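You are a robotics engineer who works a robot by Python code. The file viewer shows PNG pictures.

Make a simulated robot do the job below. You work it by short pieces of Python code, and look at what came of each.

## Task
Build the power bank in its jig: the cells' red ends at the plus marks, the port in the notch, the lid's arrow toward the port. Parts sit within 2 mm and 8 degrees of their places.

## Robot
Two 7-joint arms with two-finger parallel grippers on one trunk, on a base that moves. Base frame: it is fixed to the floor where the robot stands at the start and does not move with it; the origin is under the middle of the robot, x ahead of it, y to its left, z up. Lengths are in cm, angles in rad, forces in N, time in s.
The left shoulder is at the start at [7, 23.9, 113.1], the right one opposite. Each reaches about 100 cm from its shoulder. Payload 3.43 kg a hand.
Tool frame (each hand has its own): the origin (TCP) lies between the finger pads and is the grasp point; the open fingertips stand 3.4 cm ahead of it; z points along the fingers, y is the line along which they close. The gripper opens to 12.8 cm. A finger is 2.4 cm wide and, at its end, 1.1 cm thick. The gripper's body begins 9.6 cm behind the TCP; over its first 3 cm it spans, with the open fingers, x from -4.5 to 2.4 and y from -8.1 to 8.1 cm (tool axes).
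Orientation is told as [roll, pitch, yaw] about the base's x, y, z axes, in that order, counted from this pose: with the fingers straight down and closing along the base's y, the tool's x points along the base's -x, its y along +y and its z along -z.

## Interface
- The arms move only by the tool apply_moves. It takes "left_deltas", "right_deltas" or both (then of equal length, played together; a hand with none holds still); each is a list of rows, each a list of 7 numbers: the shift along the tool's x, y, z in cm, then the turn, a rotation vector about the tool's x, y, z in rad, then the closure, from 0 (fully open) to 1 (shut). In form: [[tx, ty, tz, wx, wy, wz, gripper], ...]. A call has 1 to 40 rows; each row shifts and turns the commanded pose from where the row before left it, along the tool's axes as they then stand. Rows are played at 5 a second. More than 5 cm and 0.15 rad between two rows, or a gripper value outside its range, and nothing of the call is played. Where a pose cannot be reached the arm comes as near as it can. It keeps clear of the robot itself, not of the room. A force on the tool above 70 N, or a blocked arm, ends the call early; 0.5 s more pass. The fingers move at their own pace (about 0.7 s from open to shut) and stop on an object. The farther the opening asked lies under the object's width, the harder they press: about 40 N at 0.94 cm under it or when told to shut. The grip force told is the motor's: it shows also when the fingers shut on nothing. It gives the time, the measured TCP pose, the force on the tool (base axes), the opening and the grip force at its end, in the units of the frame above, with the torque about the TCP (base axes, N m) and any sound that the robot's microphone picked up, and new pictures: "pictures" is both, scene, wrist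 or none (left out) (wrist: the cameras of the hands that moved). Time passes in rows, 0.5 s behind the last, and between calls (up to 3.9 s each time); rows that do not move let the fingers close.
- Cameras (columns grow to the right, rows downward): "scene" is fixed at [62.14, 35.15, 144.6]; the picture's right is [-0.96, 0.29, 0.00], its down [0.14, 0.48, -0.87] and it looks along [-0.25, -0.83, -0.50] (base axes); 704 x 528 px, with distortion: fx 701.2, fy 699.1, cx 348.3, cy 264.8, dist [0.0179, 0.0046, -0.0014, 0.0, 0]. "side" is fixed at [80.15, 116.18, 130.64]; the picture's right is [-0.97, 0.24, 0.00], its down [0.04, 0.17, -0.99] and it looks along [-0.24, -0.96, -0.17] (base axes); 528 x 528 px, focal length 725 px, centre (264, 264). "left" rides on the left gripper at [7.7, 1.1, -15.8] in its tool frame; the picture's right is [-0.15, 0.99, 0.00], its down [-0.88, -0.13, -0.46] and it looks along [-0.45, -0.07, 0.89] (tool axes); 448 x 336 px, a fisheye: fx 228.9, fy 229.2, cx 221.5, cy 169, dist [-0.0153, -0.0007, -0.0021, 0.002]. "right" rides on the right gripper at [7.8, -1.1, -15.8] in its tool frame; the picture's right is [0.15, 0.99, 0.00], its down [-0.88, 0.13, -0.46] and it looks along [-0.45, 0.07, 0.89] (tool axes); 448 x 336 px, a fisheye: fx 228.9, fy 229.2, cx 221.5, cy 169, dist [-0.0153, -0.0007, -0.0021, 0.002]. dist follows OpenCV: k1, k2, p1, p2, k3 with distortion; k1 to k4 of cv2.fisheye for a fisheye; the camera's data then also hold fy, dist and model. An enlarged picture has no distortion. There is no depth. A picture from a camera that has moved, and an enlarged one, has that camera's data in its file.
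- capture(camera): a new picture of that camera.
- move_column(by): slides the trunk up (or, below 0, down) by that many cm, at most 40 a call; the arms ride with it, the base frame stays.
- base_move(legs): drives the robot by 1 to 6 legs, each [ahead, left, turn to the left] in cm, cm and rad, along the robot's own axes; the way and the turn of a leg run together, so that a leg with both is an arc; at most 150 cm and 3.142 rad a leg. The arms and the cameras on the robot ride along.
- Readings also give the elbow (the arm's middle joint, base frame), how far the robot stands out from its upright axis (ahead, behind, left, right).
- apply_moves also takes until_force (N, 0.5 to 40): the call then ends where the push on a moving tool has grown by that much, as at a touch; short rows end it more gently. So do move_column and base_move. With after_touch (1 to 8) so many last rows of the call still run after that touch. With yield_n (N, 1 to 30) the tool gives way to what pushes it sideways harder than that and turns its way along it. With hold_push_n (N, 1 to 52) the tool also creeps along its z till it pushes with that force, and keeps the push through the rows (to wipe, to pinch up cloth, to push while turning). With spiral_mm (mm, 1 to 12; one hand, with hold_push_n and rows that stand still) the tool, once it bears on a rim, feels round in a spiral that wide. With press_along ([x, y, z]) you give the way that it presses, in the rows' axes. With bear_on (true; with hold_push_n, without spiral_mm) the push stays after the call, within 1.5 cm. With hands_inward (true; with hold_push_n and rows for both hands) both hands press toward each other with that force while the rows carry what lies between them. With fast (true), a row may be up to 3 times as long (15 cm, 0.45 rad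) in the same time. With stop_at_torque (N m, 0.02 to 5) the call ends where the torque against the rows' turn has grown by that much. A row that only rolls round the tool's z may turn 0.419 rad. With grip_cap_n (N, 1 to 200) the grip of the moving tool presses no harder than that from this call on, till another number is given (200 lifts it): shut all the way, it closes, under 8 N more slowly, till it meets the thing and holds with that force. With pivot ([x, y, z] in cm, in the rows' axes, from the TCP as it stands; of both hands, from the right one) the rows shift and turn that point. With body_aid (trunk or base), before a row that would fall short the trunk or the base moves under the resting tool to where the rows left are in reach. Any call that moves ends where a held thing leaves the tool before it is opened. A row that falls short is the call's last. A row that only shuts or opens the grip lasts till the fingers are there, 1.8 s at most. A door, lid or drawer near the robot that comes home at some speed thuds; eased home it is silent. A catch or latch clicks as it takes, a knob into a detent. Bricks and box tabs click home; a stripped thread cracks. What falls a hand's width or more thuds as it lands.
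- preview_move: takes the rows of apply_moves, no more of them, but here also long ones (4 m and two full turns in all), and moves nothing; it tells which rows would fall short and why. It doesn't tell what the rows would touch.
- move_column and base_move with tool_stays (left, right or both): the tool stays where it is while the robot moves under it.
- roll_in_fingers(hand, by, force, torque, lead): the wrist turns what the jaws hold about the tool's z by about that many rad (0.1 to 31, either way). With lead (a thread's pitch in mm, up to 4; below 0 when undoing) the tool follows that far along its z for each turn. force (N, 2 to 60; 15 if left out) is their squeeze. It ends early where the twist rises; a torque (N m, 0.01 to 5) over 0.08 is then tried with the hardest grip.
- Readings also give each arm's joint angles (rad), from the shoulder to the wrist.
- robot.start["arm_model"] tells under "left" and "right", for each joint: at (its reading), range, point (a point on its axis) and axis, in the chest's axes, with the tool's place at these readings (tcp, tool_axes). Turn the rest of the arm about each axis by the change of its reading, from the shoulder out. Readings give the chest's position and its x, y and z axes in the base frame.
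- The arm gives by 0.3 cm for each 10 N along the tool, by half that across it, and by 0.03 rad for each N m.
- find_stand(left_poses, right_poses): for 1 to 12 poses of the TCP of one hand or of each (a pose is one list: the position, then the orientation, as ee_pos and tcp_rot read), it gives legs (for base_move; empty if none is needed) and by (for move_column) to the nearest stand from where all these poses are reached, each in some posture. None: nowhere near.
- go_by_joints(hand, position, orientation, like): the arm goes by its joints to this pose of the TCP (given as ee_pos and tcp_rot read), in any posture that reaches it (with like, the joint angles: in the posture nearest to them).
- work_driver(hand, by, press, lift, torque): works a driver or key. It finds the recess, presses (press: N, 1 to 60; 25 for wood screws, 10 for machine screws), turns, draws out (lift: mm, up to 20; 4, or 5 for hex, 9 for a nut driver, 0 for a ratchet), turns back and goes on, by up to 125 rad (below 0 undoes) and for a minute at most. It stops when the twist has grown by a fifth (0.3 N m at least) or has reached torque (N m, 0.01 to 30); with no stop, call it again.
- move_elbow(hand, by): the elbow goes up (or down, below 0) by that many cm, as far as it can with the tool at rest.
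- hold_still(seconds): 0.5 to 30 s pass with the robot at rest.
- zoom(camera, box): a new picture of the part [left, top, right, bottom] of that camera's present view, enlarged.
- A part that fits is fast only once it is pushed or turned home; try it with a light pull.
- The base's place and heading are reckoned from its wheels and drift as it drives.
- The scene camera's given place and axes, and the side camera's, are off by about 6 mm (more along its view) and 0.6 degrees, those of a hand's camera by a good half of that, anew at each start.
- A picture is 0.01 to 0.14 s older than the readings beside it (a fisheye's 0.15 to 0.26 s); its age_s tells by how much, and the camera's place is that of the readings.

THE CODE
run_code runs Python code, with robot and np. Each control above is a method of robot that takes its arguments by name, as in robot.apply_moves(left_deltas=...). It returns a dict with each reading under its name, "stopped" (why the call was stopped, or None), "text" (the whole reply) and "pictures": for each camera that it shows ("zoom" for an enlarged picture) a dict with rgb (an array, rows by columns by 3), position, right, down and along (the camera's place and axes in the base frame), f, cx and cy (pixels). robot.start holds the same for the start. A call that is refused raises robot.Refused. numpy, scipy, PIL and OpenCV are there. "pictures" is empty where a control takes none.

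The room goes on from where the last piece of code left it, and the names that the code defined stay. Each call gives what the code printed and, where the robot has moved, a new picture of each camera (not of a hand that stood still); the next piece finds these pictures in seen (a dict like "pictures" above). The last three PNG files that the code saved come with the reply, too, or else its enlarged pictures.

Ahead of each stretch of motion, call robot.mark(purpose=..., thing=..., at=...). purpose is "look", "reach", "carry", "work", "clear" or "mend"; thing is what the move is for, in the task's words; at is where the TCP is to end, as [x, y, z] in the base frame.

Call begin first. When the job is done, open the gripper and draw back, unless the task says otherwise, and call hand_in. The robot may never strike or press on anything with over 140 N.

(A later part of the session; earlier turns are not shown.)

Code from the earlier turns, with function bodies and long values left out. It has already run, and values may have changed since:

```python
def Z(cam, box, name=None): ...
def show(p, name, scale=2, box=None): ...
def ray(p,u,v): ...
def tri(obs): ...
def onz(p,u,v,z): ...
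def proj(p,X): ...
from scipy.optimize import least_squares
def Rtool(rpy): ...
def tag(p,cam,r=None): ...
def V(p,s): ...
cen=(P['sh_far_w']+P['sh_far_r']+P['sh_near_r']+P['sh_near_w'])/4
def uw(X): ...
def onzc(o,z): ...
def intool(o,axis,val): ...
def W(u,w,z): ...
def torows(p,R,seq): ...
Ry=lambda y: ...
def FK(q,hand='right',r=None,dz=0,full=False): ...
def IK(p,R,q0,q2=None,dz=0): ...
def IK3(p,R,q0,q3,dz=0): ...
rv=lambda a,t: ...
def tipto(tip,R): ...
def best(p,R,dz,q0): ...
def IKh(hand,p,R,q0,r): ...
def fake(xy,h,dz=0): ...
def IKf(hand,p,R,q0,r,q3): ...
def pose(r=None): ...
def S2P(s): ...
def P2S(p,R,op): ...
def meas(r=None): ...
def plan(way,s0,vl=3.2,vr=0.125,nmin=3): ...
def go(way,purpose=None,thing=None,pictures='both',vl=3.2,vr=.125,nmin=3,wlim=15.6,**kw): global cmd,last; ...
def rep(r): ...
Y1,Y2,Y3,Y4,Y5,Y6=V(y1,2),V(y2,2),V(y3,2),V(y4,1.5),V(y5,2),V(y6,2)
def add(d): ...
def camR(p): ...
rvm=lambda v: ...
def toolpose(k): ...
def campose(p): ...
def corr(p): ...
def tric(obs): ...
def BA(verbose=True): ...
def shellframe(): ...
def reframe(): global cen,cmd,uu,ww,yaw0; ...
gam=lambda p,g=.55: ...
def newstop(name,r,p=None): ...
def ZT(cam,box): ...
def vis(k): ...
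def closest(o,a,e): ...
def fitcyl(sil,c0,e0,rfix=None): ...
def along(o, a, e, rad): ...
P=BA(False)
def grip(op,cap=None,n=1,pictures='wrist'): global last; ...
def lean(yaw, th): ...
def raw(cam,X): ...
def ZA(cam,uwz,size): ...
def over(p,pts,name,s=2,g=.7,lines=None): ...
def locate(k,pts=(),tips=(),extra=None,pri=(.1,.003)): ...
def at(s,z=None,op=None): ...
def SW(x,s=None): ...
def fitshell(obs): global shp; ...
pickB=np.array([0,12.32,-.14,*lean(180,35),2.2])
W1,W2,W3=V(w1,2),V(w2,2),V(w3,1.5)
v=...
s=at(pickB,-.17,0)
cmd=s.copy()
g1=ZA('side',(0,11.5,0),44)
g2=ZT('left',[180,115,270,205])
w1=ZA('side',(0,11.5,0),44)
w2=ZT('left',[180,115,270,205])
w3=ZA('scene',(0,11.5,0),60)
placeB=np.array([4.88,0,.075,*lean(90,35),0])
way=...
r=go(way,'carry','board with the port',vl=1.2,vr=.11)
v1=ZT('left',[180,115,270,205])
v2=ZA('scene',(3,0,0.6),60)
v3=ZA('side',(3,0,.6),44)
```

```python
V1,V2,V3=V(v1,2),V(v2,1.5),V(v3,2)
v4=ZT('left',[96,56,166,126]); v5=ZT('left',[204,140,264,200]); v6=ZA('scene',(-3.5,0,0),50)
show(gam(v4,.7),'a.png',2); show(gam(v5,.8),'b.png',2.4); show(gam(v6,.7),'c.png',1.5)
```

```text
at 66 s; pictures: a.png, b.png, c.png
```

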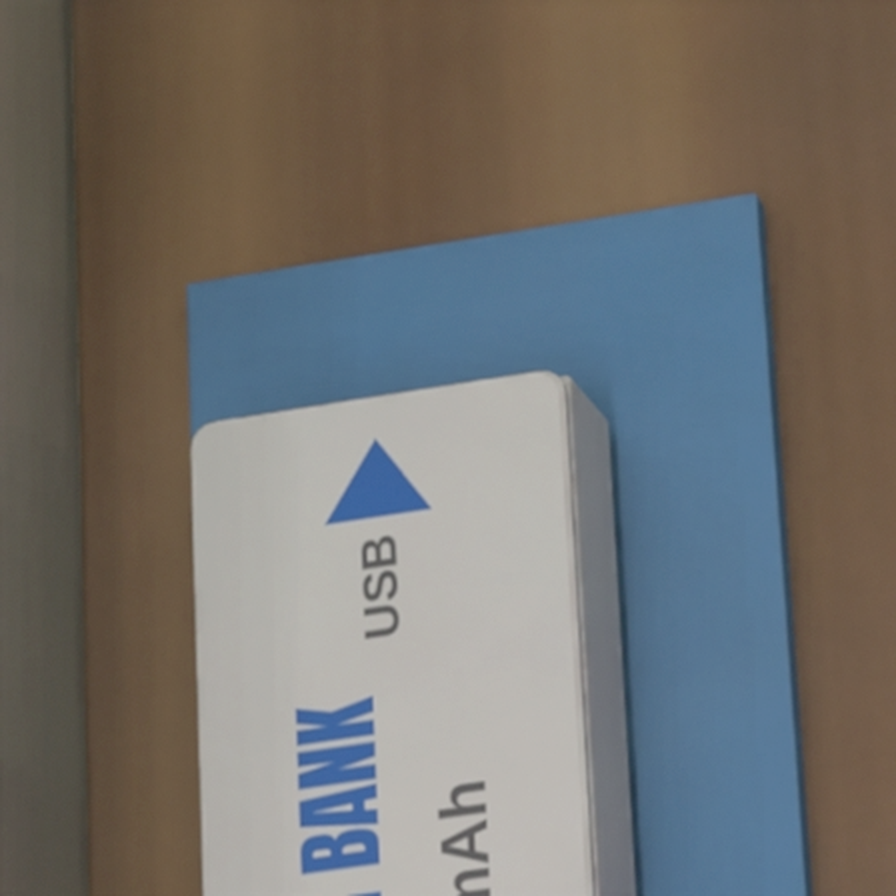

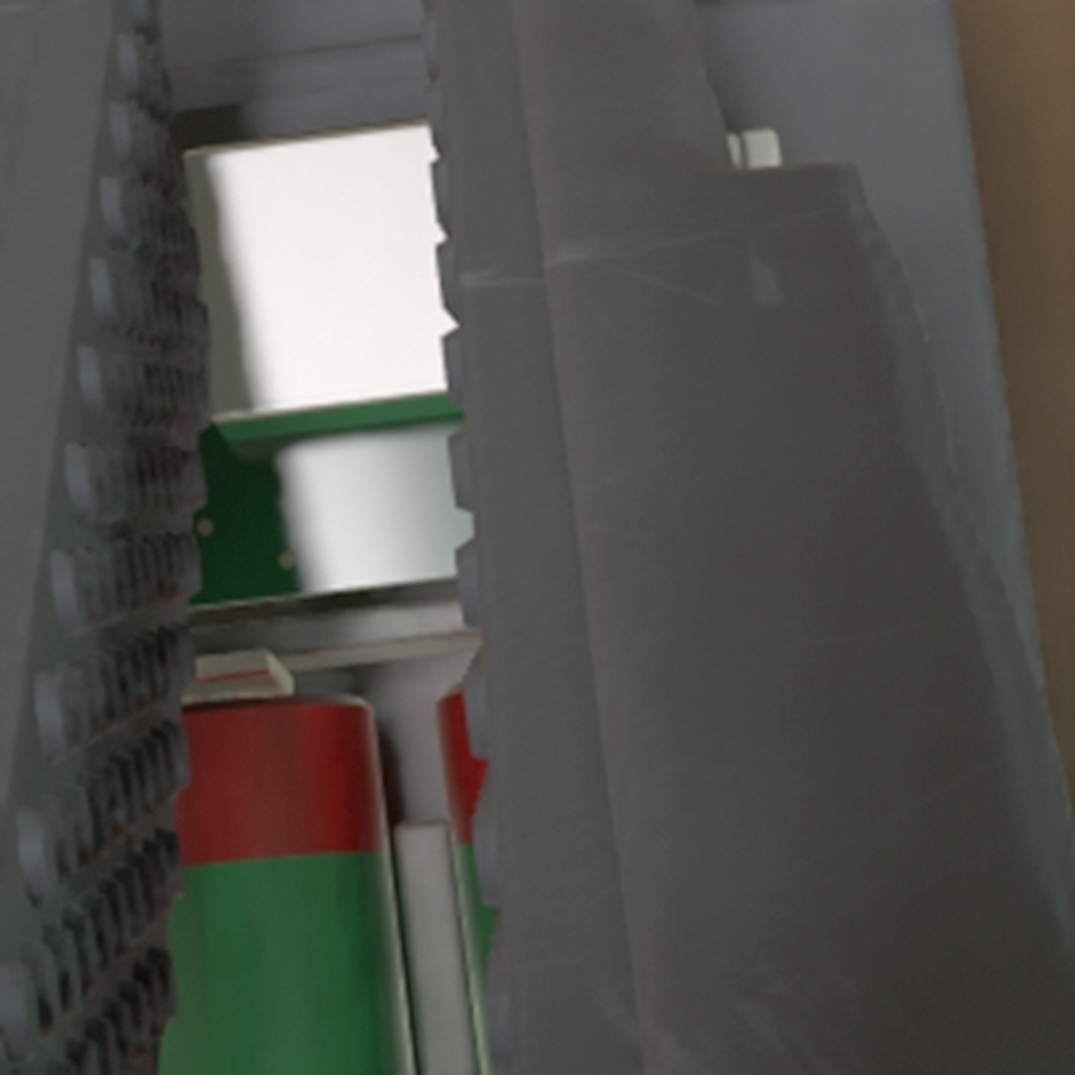

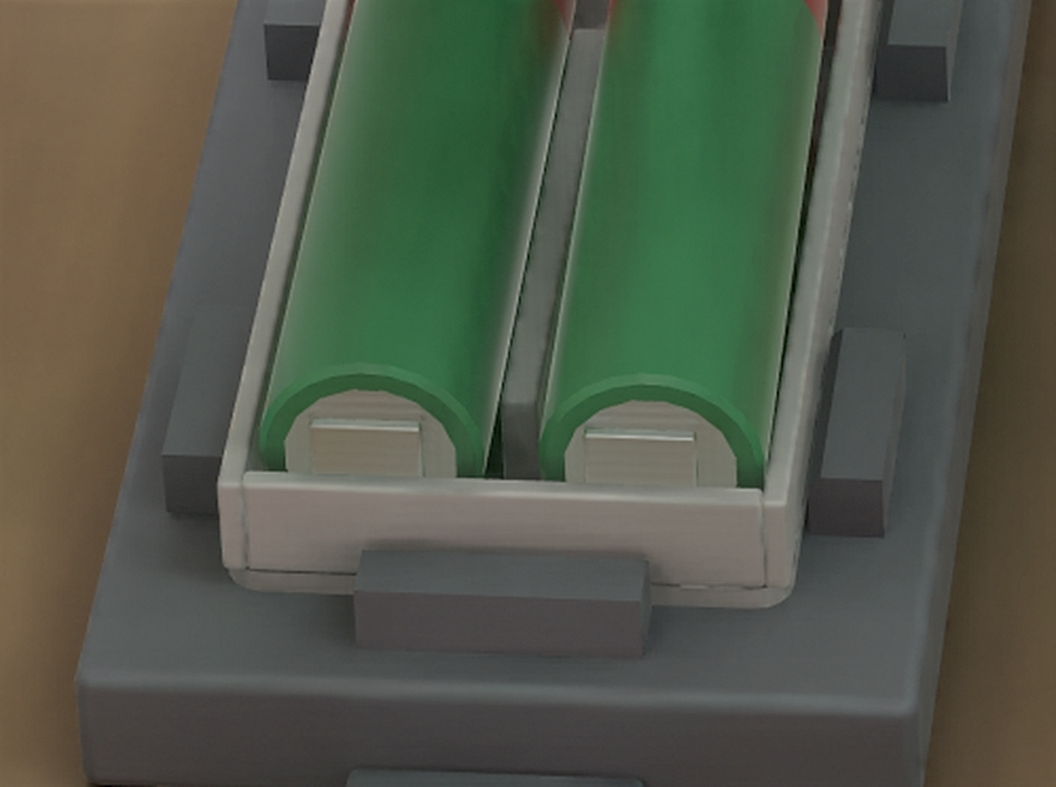

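```python
V4,V5,V6=V(v4,2),V(v5,2.4),V(v6,1.5)
fitshell([('sh_far_w',V2(330,330)),('sh_far_r',V2(763,343)),('mw_top_w',V6(311,421)),('mw_top_r',V6(421,424)),('mr_top_w',V6(585,432)),('mr_top_r',V6(696,435)),('sh_near_w',V6(217,485)),('sh_near_r',V6(787,505)),('sh_near_w',V3(147,792)),('sh_near_r',V3(653,809)),('sh_far_r',V3(788,541))])
v=locate(24,[('sh_far_r',V5(777,127)),('rib_far',V5(421,823)),('pw_top_r',V5(294,693)),('arrow_tip',V4(375,438)),('arrow_w',V4(325,524)),('arrow_r',V4(432,509)),('mat_far_r',V4(756,194)),('mat_far_w',V4(187,285))])
BD={n:uw(P[n])-[0,11.0,-.965] for n in('port1','port2','port3','port4','dot1','dot2','dot3','dot4','smd')}
BD={n:np.array([x[1],-x[0],x[2]]) for n,x in BD.items()}
def fitrigid(model,obs,x0,pri=.02):
    f=lambda x,m:W(*(x[:3]+rvm(x[3:])@m))
    s=least_squares(lambda x:np.concatenate([proj(corr(o[0]),f(x,model[n]))-o[1:] for n,o in obs]+[x[3:]/pri]),np.r_[x0,0,0,0],x_scale='jac'); print('rigid',s.x[:3],np.degrees(s.x[3:]),s.fun.round(1)); return s.x
bx=fitrigid(BD,[('port2',V2(458,321)),('port4',V2(589,324)),('dot1',V2(579,385)),('dot2',V2(475,412)),('dot3',V2(412,411)),('dot4',V2(382,407)),('smd',V2(677,411)),('port2',V3(452,447)),('port4',V3(598,449)),('port1',V5(183,150)),('port2',V5(212,424)),('dot2',V5(287,561))],[3.5,0,.5])
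print('goal',uw(SW([3.548,0,0])))
for n,o in [('part',Y1(217,512)),('part',Y1(623,437)),('inner far',Y1(170,249)),('inner far',Y1(596,163)),('inner far',Y1(300,221)),('inner far',Y1(460,190))]: print(n,uw(onzc(o,cen[2])))
rect=lambda u0,u1,w,z,f:[f([u0,-w,z]),f([u1,-w,z]),f([u1,w,z]),f([u0,w,z]),f([u0,-w,z])]
over(v2,[],'a.png',2,lines=[rect(2.48,4.615,2.105,bx[2],SW),rect(2.48,4.615,2.105,0,SW)])
over(v5,[],'b.png',2,lines=[rect(2.48,4.615,2.105,bx[2],SW),rect(2.48,4.615,2.105,0,SW)])
```

```text
shell [-0.001  0.038  0.059] [ 0.8 -0.   0.   0.2  0.2  1.4 -0.   1.2  0.4 -0.4 -0.9 -0.6  0.6  0.4 -0.7 -2.3 -0.2  1.5 -0.3 -0.5  0.2  0.1]
loc res [  0.9  -0.3   2.2   1.   -0.6   1.4   2.9   4.5   5.6   5.5  -7.9 -10.5  -0.6   1.3   0.9   0.3   1.    0.3  -0.8  -1.4  -1.8   0.9]
vis [  4.874   0.135   1.607  90.426   0.265 -34.836   1.3  ]
rigid [3.625 0.122 0.484] [ 0.621 -0.661  0.963] [-2.2  0.2 -1.9  0.8 -0.8 -1.9 -0.5 -0.7 -0.5 -1.  -1.  -1.2 -1.1 -1.5 -1.2  1.3 -2.4  2.9  1.8  2.4  3.5 -0.9  3.6 -1.7  0.5 -0.6  0.8]
goal [3.547 0.041 0.   ]
part [2.483 2.056 0.   ]
part [ 2.477 -2.086  0.   ]
inner far [4.616 2.096 0.   ]
inner far [ 4.639 -2.089  0.   ]
inner far [4.637 0.805 0.   ]
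inner far [ 4.635 -0.765  0.   ]
at 66 s; pictures: a.png, b.png
```

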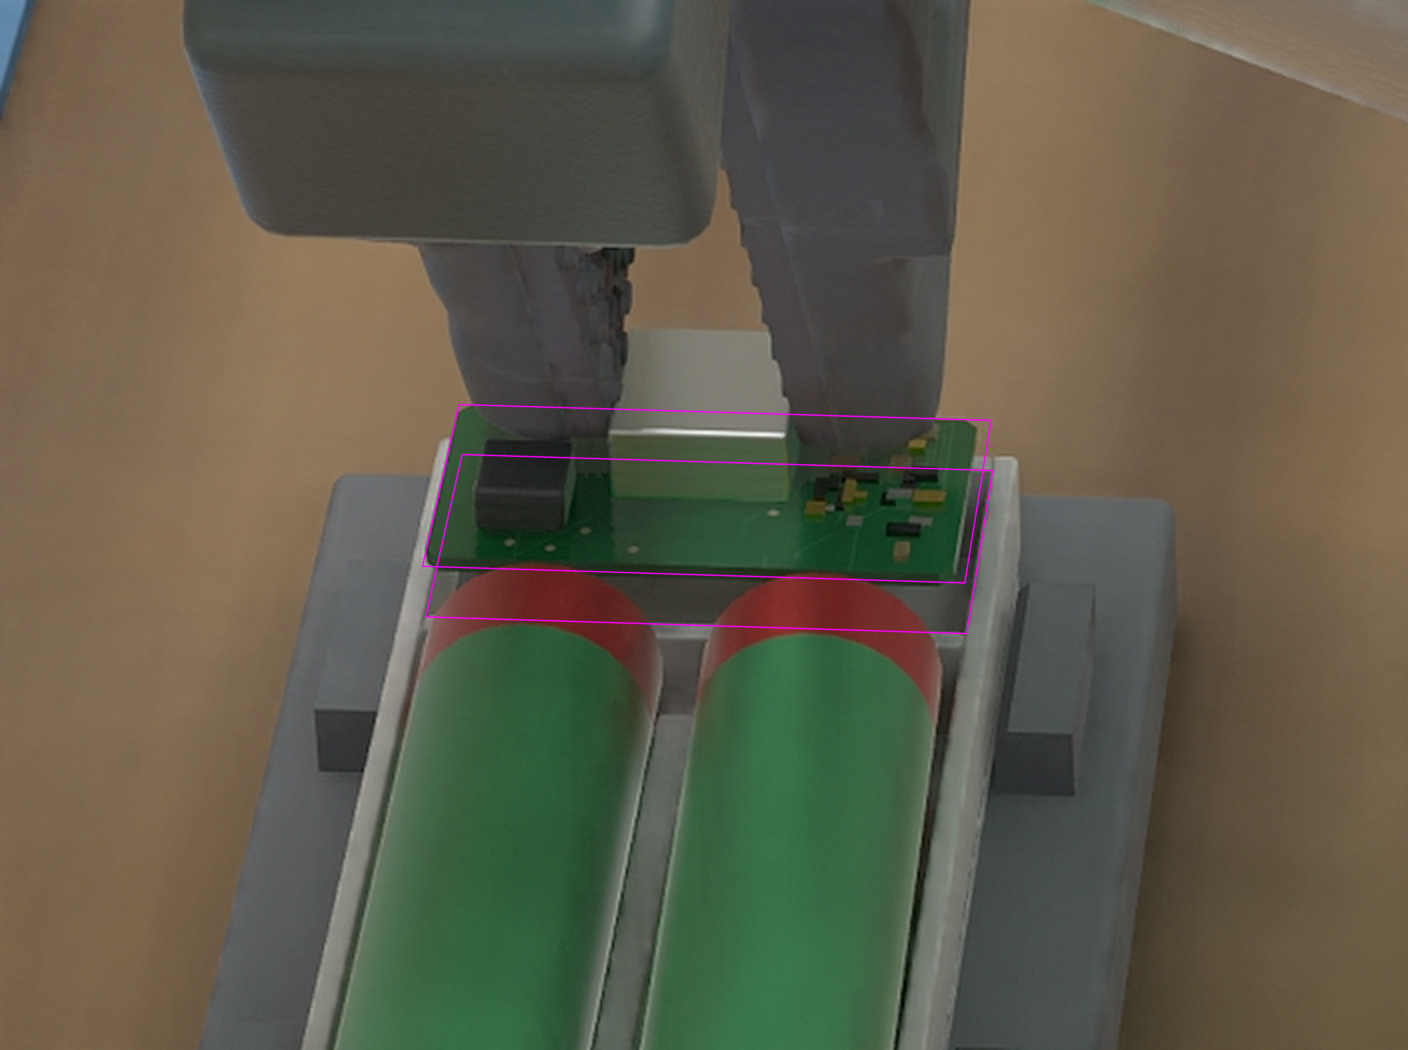

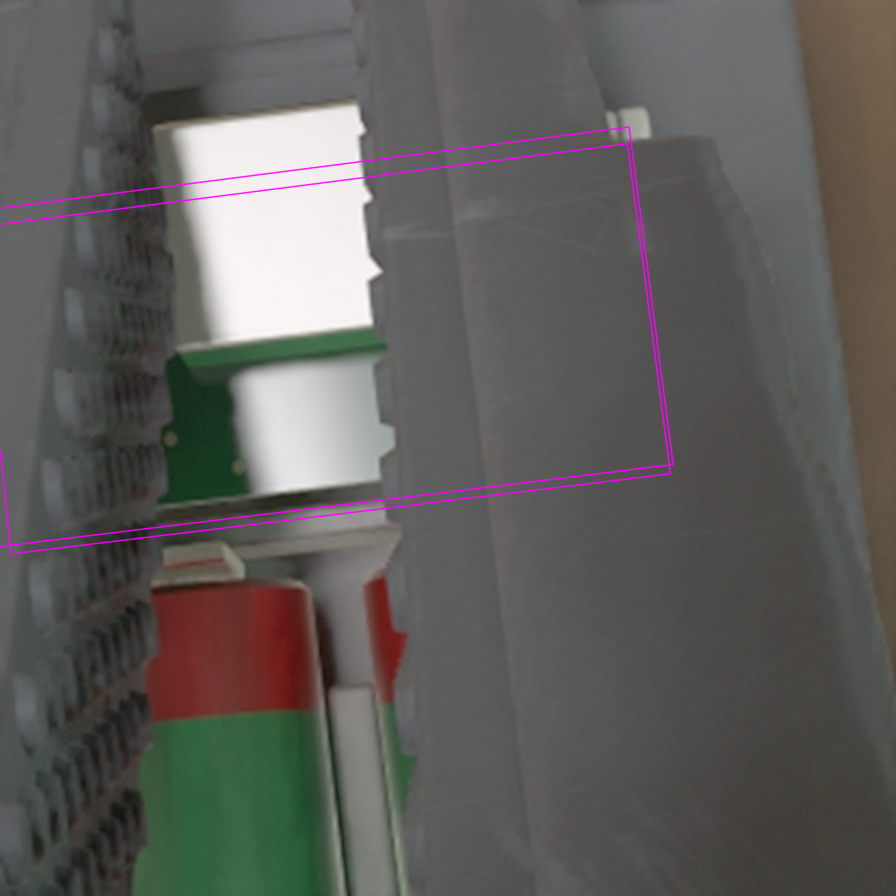

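```python
v=locate(24,[('sh_far_r',V5(777,127)),('rib_far',V5(421,823)),('pw_top_r',V5(271,651)),('arrow_tip',V4(375,438)),('arrow_w',V4(325,524)),('arrow_r',V4(432,509)),('mat_far_r',V4(756,194)),('mat_far_w',V4(187,285))])
bobs=[('port2',V2(458,321)),('port4',V2(589,324)),('dot1',V2(579,385)),('dot2',V2(475,412)),('dot3',V2(412,411)),('dot4',V2(382,407)),('smd',V2(677,411)),('port2',V3(452,447)),('port4',V3(598,449)),('port1',V5(183,150)),('port2',V5(212,424)),('dot2',V5(287,561))]
bx=fitrigid(BD,bobs,[3.5,0,.5],.008)
for o in(V5(195,606),V5(450,577)): print('rear edge',uw(onzc(o,cen[2]+bx[2])))
for o in(V5(200,148),V5(425,121)): print('port front',uw(onzc(o,cen[2]+bx[2]+.64)))
for o in(V5(290,651),V5(470,630),V5(295,670),V5(470,649)): print('partition',uw(onzc(o,cen[2])))
over(v2,[],'a.png',2,lines=[rect(2.48,4.63,2.105,bx[2],SW)])
over(v5,[],'b.png',2,lines=[rect(2.48,4.63,2.105,bx[2],SW),rect(2.48,4.63,2.105,0,SW)])
```

```text
loc res [ 1.   0.8  2.1 -1.4  0.6  1.4 -1.4 -1.9  1.3 -1.3 -0.3  4.  -0.3  0.2  1.  -1.2  0.9 -1.2 -0.7 -0.5 -0.5  1.3]
vis [  4.79    0.102   1.609  90.444   0.223 -35.282   1.3  ]
rigid [3.529 0.094 0.538] [ 0.171 -0.113  0.373] [-1.7  0.7 -1.4  1.3 -0.1 -1.2 -0.2 -0.2 -0.2 -0.5 -0.6 -0.7 -0.7 -1.  -0.7 -0.2 -2.   1.   1.6  1.8  1.9 -1.4  2.  -1.1  0.4 -0.2  0.8]
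rear edge [2.526 1.055 0.538]
rear edge [ 2.516 -0.27   0.538]
port front [4.769 0.715 1.178]
port front [ 4.759 -0.436  1.178]
partition [2.296 0.634 0.   ]
partition [ 2.293 -0.323  0.   ]
partition [2.193 0.619 0.   ]
partition [ 2.193 -0.311  0.   ]
at 66 s; pictures: a.png, b.png
```

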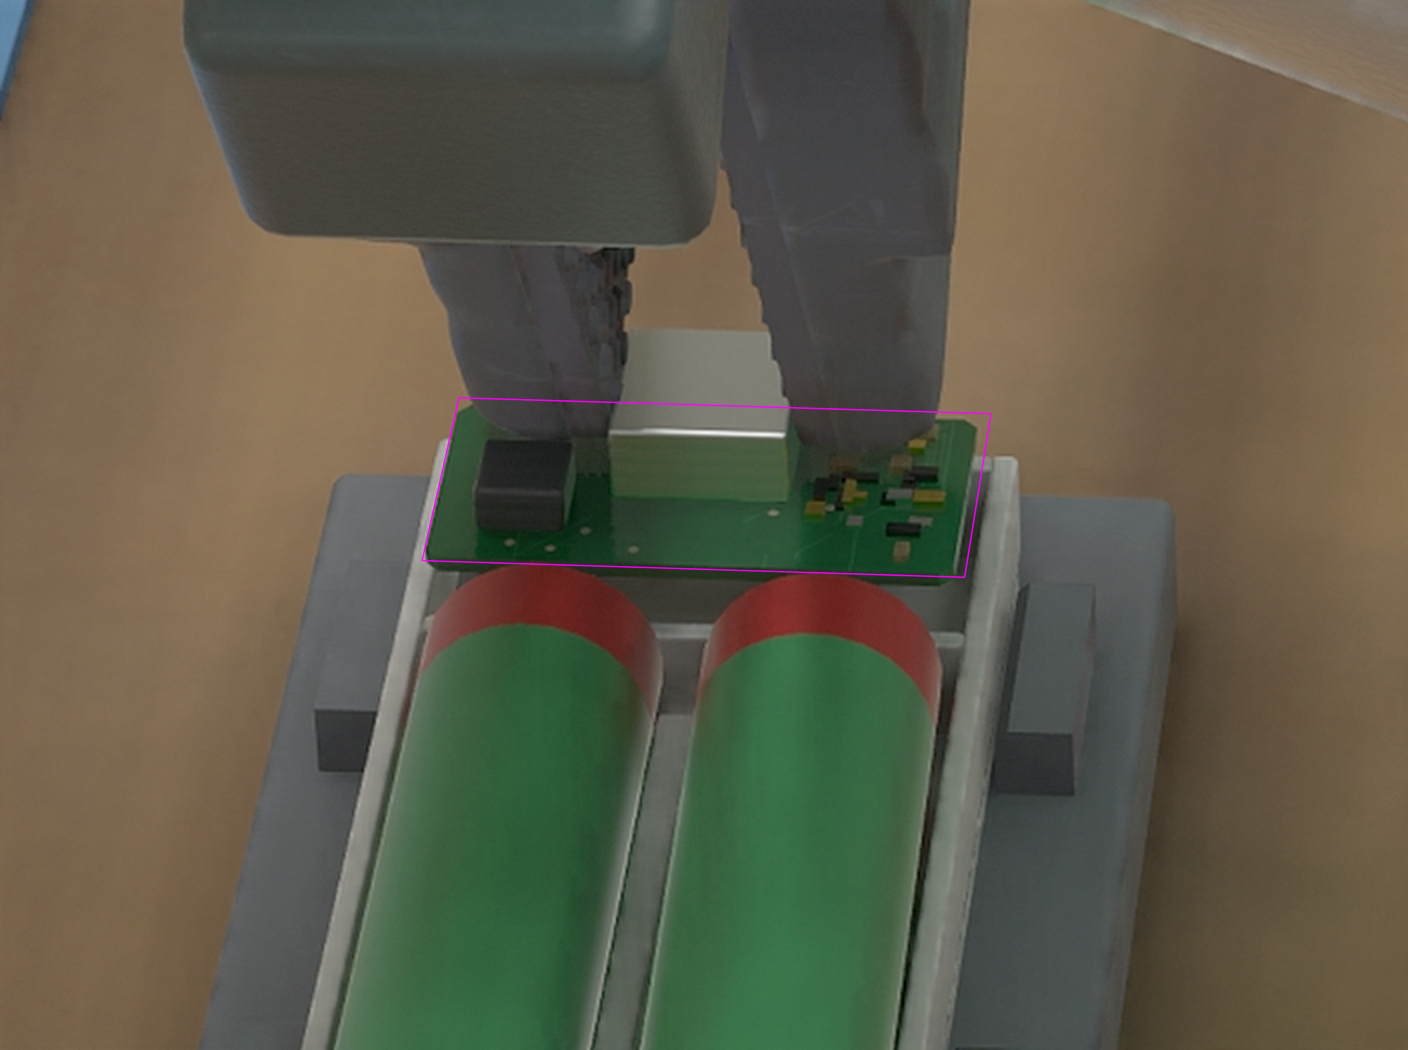

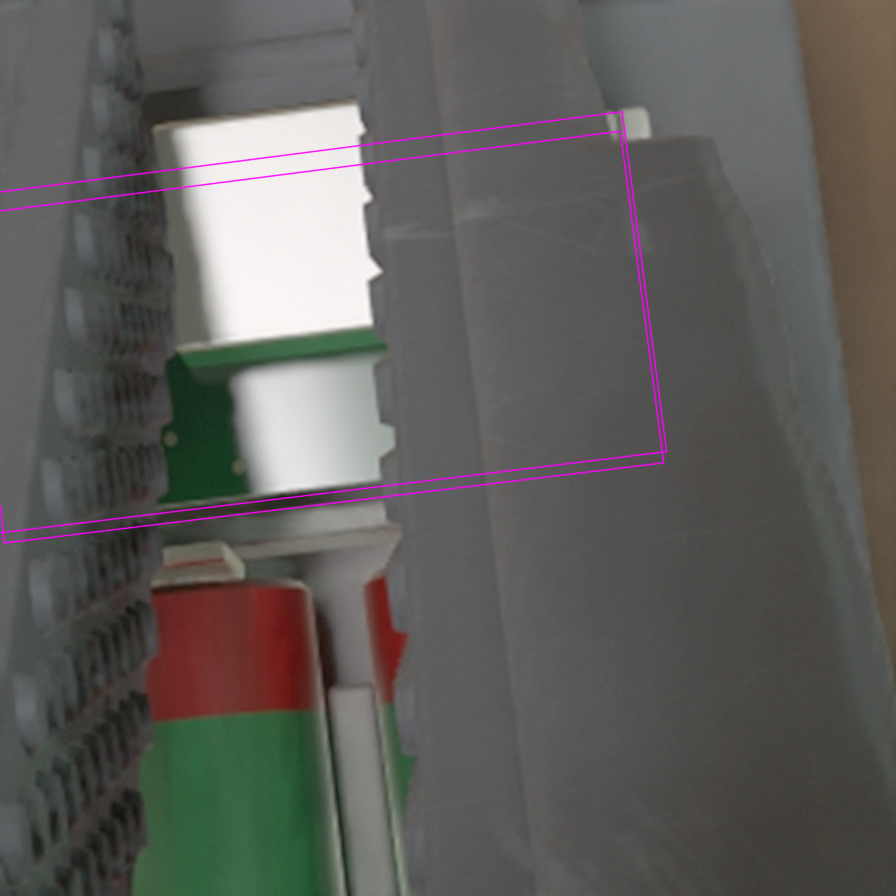

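```python
fitrigid(BD,bobs[:9],[3.5,0,.5],.008)
tgt=cmd+[.04,-.05,0,-.3,0,0,0]; tgt[3:6]=lean(89.7,35)
r=go([at(tgt,1.06)],'carry','board with the port',vl=.12,until_force=2.5); newstop(25,r)
v5=ZT('left',[204,140,264,200]); v4=ZT('left',[96,56,166,126]); v2=ZA('scene',(3,0,0.6),60); v3=ZA('side',(3,0,.6),44)
show(gam(v5,.8),'a.png',2.4); show(gam(v2,.7),'b.png',1.5); show(gam(v3,.7),'c.png',2)
```

```text
rigid [3.499 0.073 0.554] [ 0.042  0.053 -0.039] [-0.7  0.9 -0.5  1.7  0.8 -0.8  0.6 -0.1  0.6 -0.4  0.2 -0.7 -0.  -0.5  0.1 -0.7 -1.3  0.6  0.1  0.1 -0.1]
t 66.9 stopped None 
cmd  [  4.92   -0.05    1.06   89.7    -0.183 -35.      0.   ] 
meas [  4.898  -0.108   0.862  89.928  -0.144 -34.836   1.3  ] 
F [1.4, 0.4, -0.4] T [-0.02, -0.01, 0.02] grip 19.3 elbow [-38.518   0.278  42.983] q [2.053, 0.159, -2.162, 2.051, -1.548, 0.335, 0.33]
  > left joints allow a turn about the tool's z of: [3.316, -6.283]
at 67 s; pictures: scene, left, side, a.png, b.png, c.png
```

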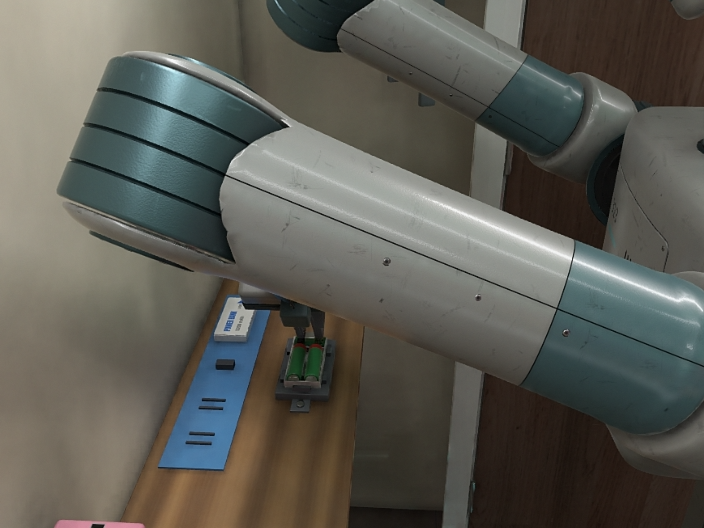

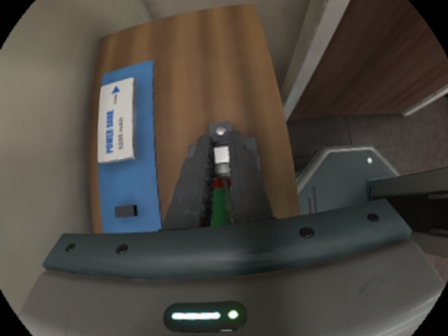

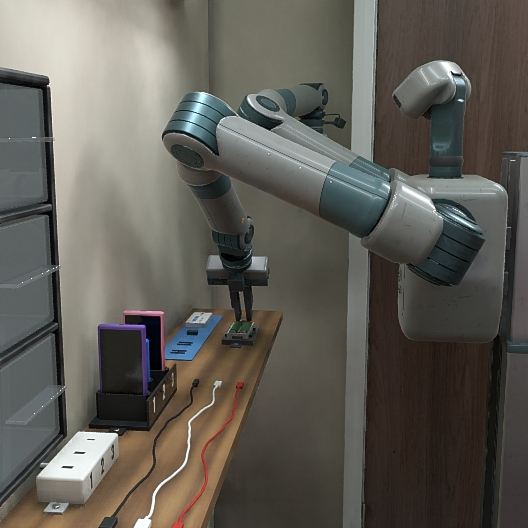

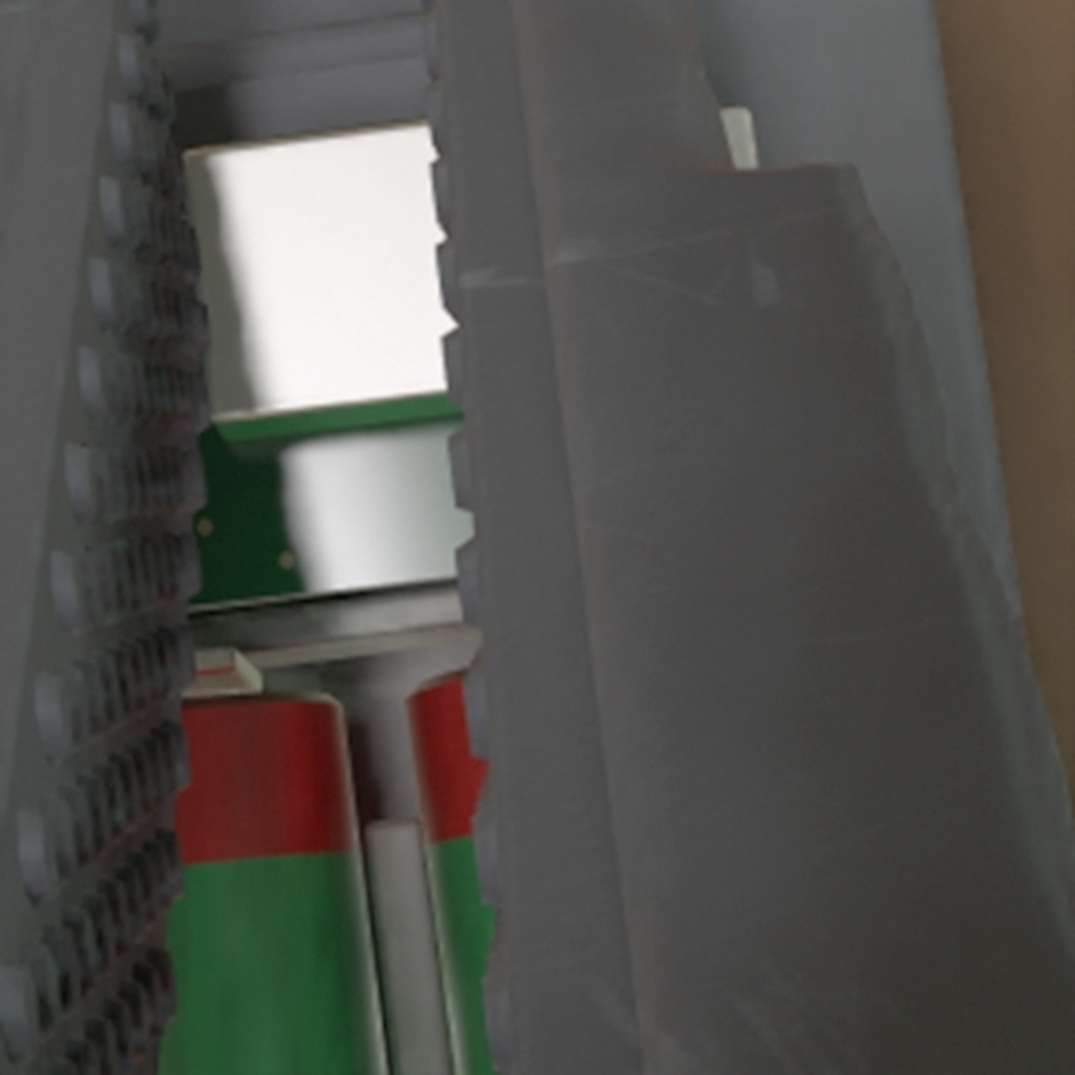

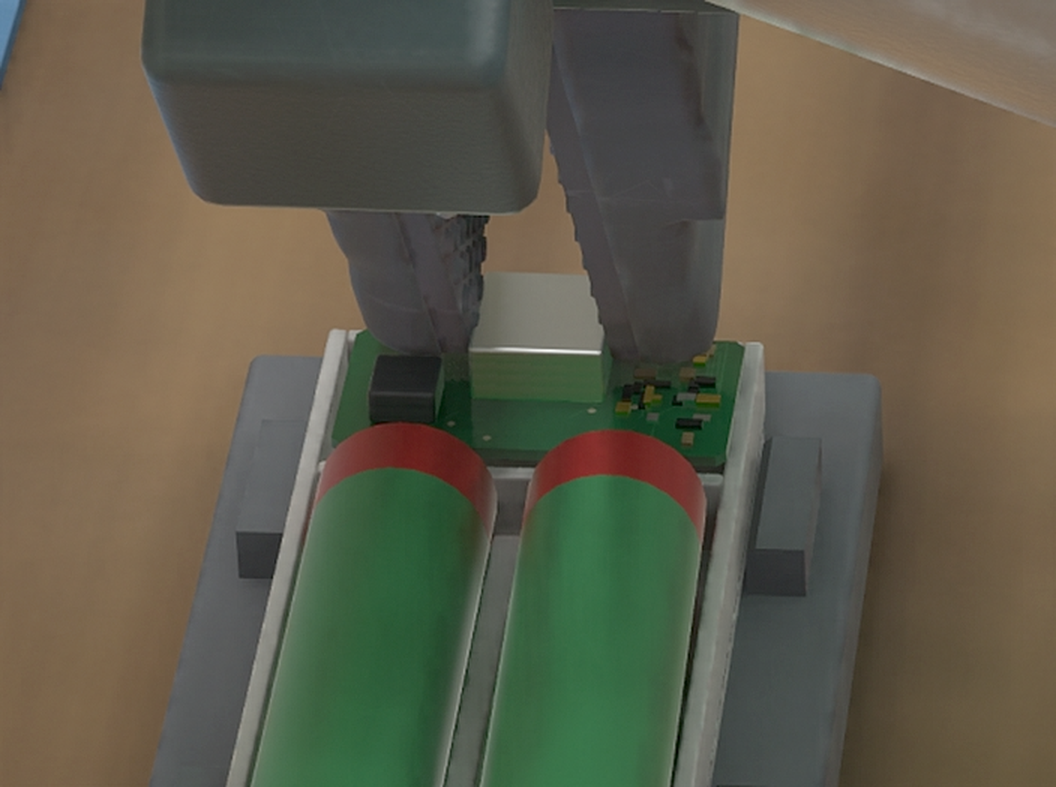

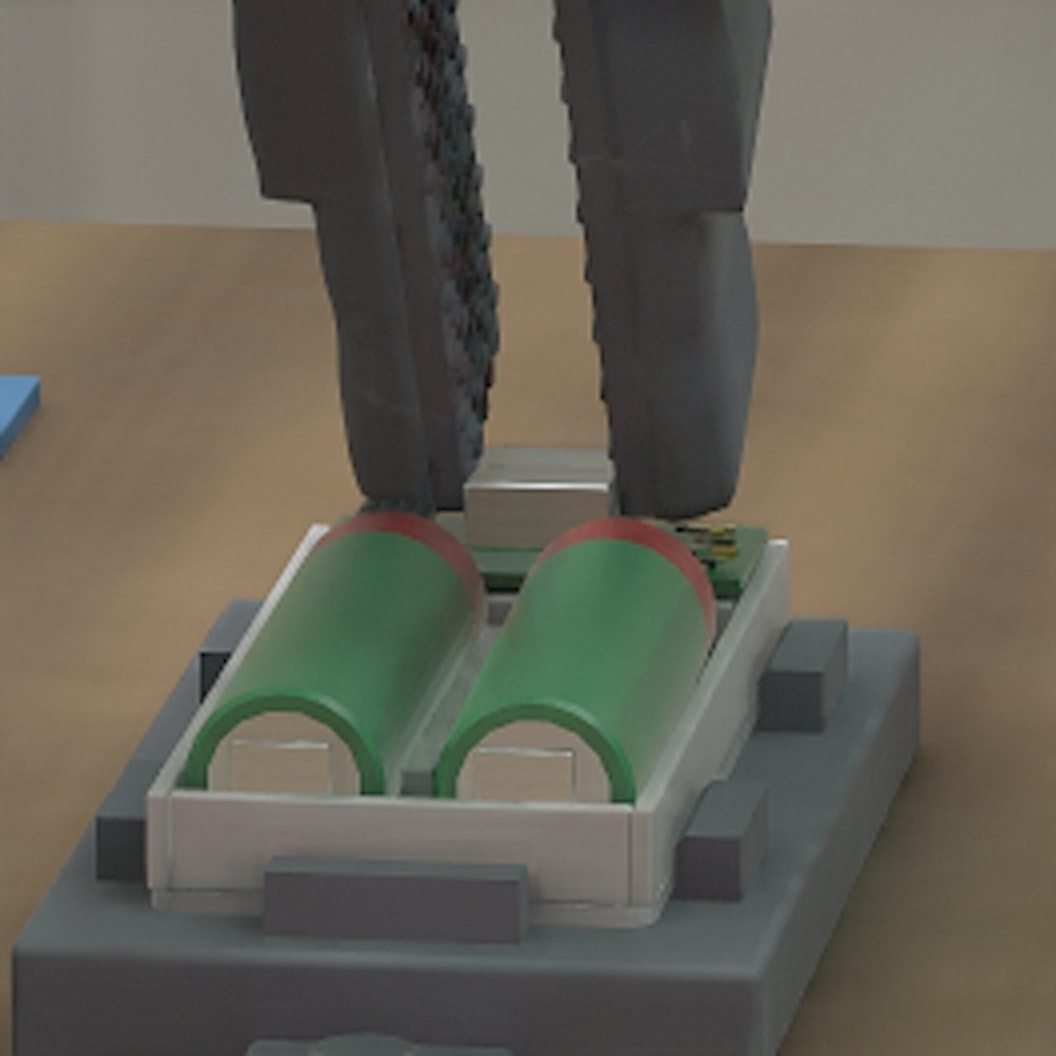

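```python
V2,V3,V5=V(v2,1.5),V(v3,2),V(v5,2.4)
bobs=[('port2',V2(470,347)),('port4',V2(601,350)),('dot1',V2(591,411)),('dot2',V2(487,438)),('smd',V2(688,438)),('port2',V3(464,485)),('port4',V3(610,487))]
bx=fitrigid(BD,bobs,[3.5,0,.2],.008)
v=locate(25,[('sh_far_r',V5(750,106)),('rib_far',V5(391,822)),('pw_top_r',V5(239,649))])
for o in(V5(195,604),V5(450,577)): print('rear edge',uw(onzc(o,cen[2]+bx[2])))
for o in(V5(200,148),V5(425,121),V5(183,150)): print('port front',uw(onzc(o,cen[2]+bx[2]+.64)))
for o in(V5(200,614),V5(450,586),V5(260,651),V5(460,626)): print('partition',uw(onzc(o,cen[2])))
v7=ZA('scene',(3.5,0,0.3),30)
over(v7,[],'a.png',2,lines=[rect(2.48,4.63,2.105,bx[2],SW)])
```

```text
rigid [ 3.589 -0.028  0.165] [ 0.229  0.051 -0.228] [-0.3  0.5 -0.4  1.7  0.7 -0.9  0.6 -0.5  0.3 -0.9  0.2 -0.8 -1.2  0.7  0.5  0.1 -0.5]
loc res [ 0.9  0.6  1.5 -0.3  0.6  1.7 -0.1 -1.2  1.5 -1.6 -1.5  2.8]
vis [  4.804  -0.037   1.098  90.21   -0.071 -34.968   1.3  ]
rear edge [2.533 0.91  0.165]
rear edge [ 2.507 -0.405  0.165]
port front [4.75  0.563 0.805]
port front [ 4.735 -0.58   0.805]
port front [4.751 0.65  0.805]
partition [2.498 0.906 0.   ]
partition [ 2.481 -0.394  0.   ]
partition [2.269 0.619 0.   ]
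partition [ 2.269 -0.42   0.   ]
at 67 s; pictures: a.png
```

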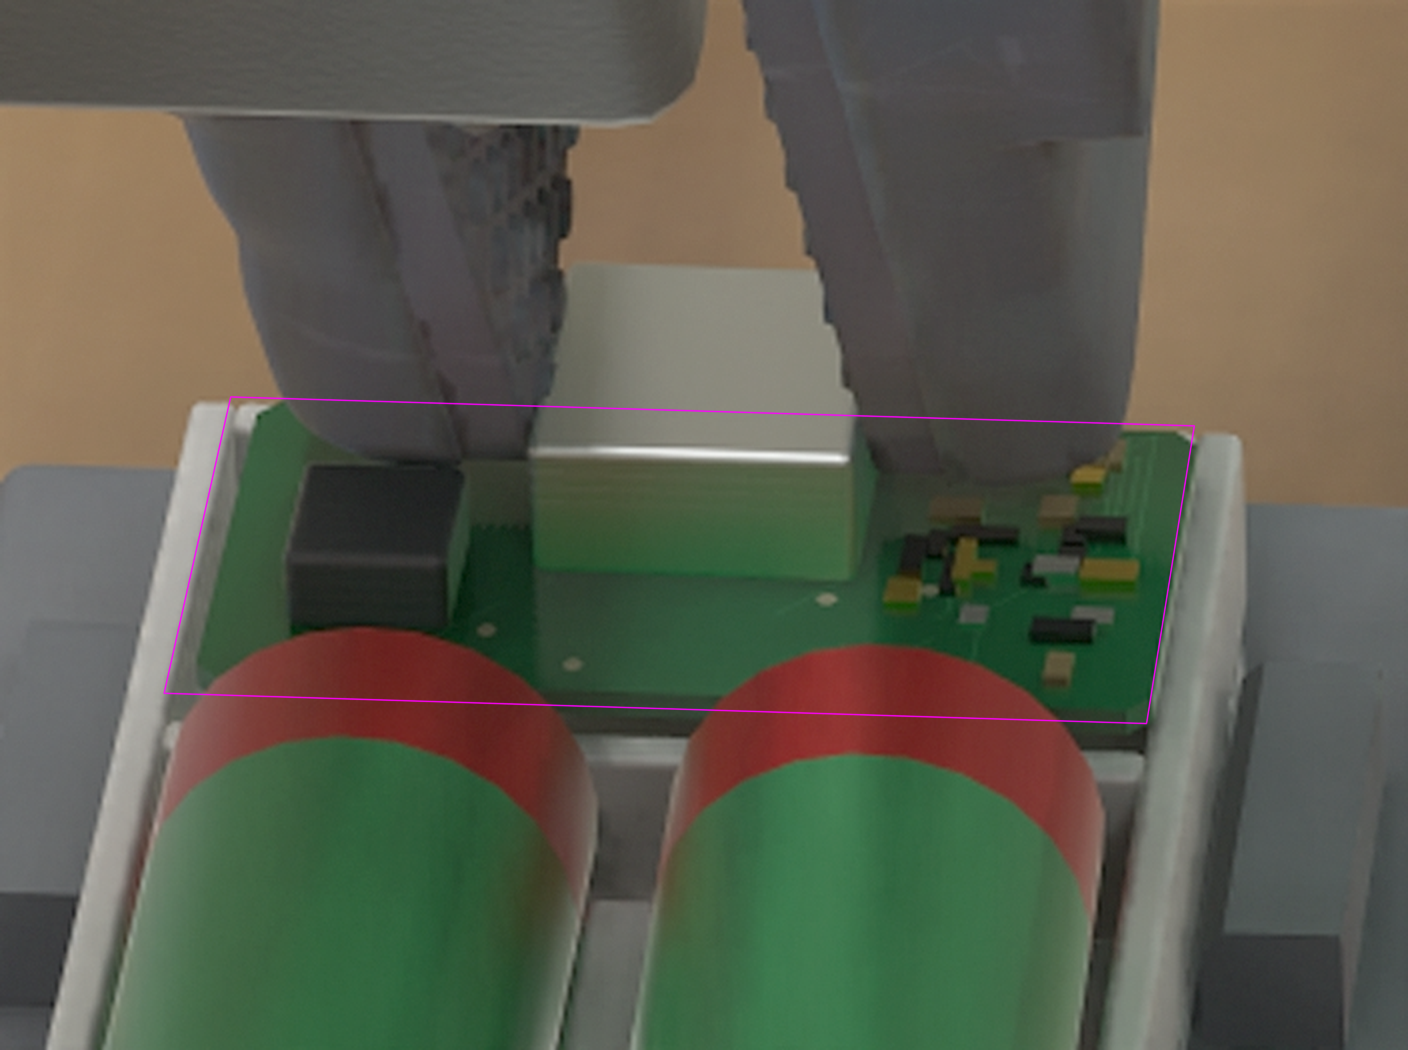

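```python
tgt=cmd+[0,.055,0,0,0,0,0]
r=go([at(tgt,1.05),at(tgt,1.03),at(tgt,.98),at(tgt,.85)],'carry','board with the port',vl=.1,until_force=2.5); newstop(26,r)
v5=ZT('left',[204,140,264,200]); v7=ZA('scene',(3.5,0,0.3),30); v3=ZA('side',(3,0,.6),44)
show(gam(v5,.8),'a.png',2.4); over(v7,[],'b.png',2,lines=[rect(2.48,4.63,2.105,0,SW)]); show(gam(v3,.7),'c.png',2)
```

```text
t 68.6 stopped None 
cmd  [  4.92    0.005   0.85   89.7    -0.183 -35.      0.   ] 
meas [  4.842   0.128   0.902  89.928  -0.144 -34.836   1.3  ] 
F [0.2, 0.3, 0.5] T [-0.01, 0.0, -0.04] grip 18.8 elbow [-38.267   0.18   42.693] q [2.056, 0.152, -2.175, 2.047, -1.546, 0.321, 0.326]
  > left joints allow a turn about the tool's z of: [3.316, -6.283]
at 69 s; pictures: scene, side, a.png, b.png, c.png
```

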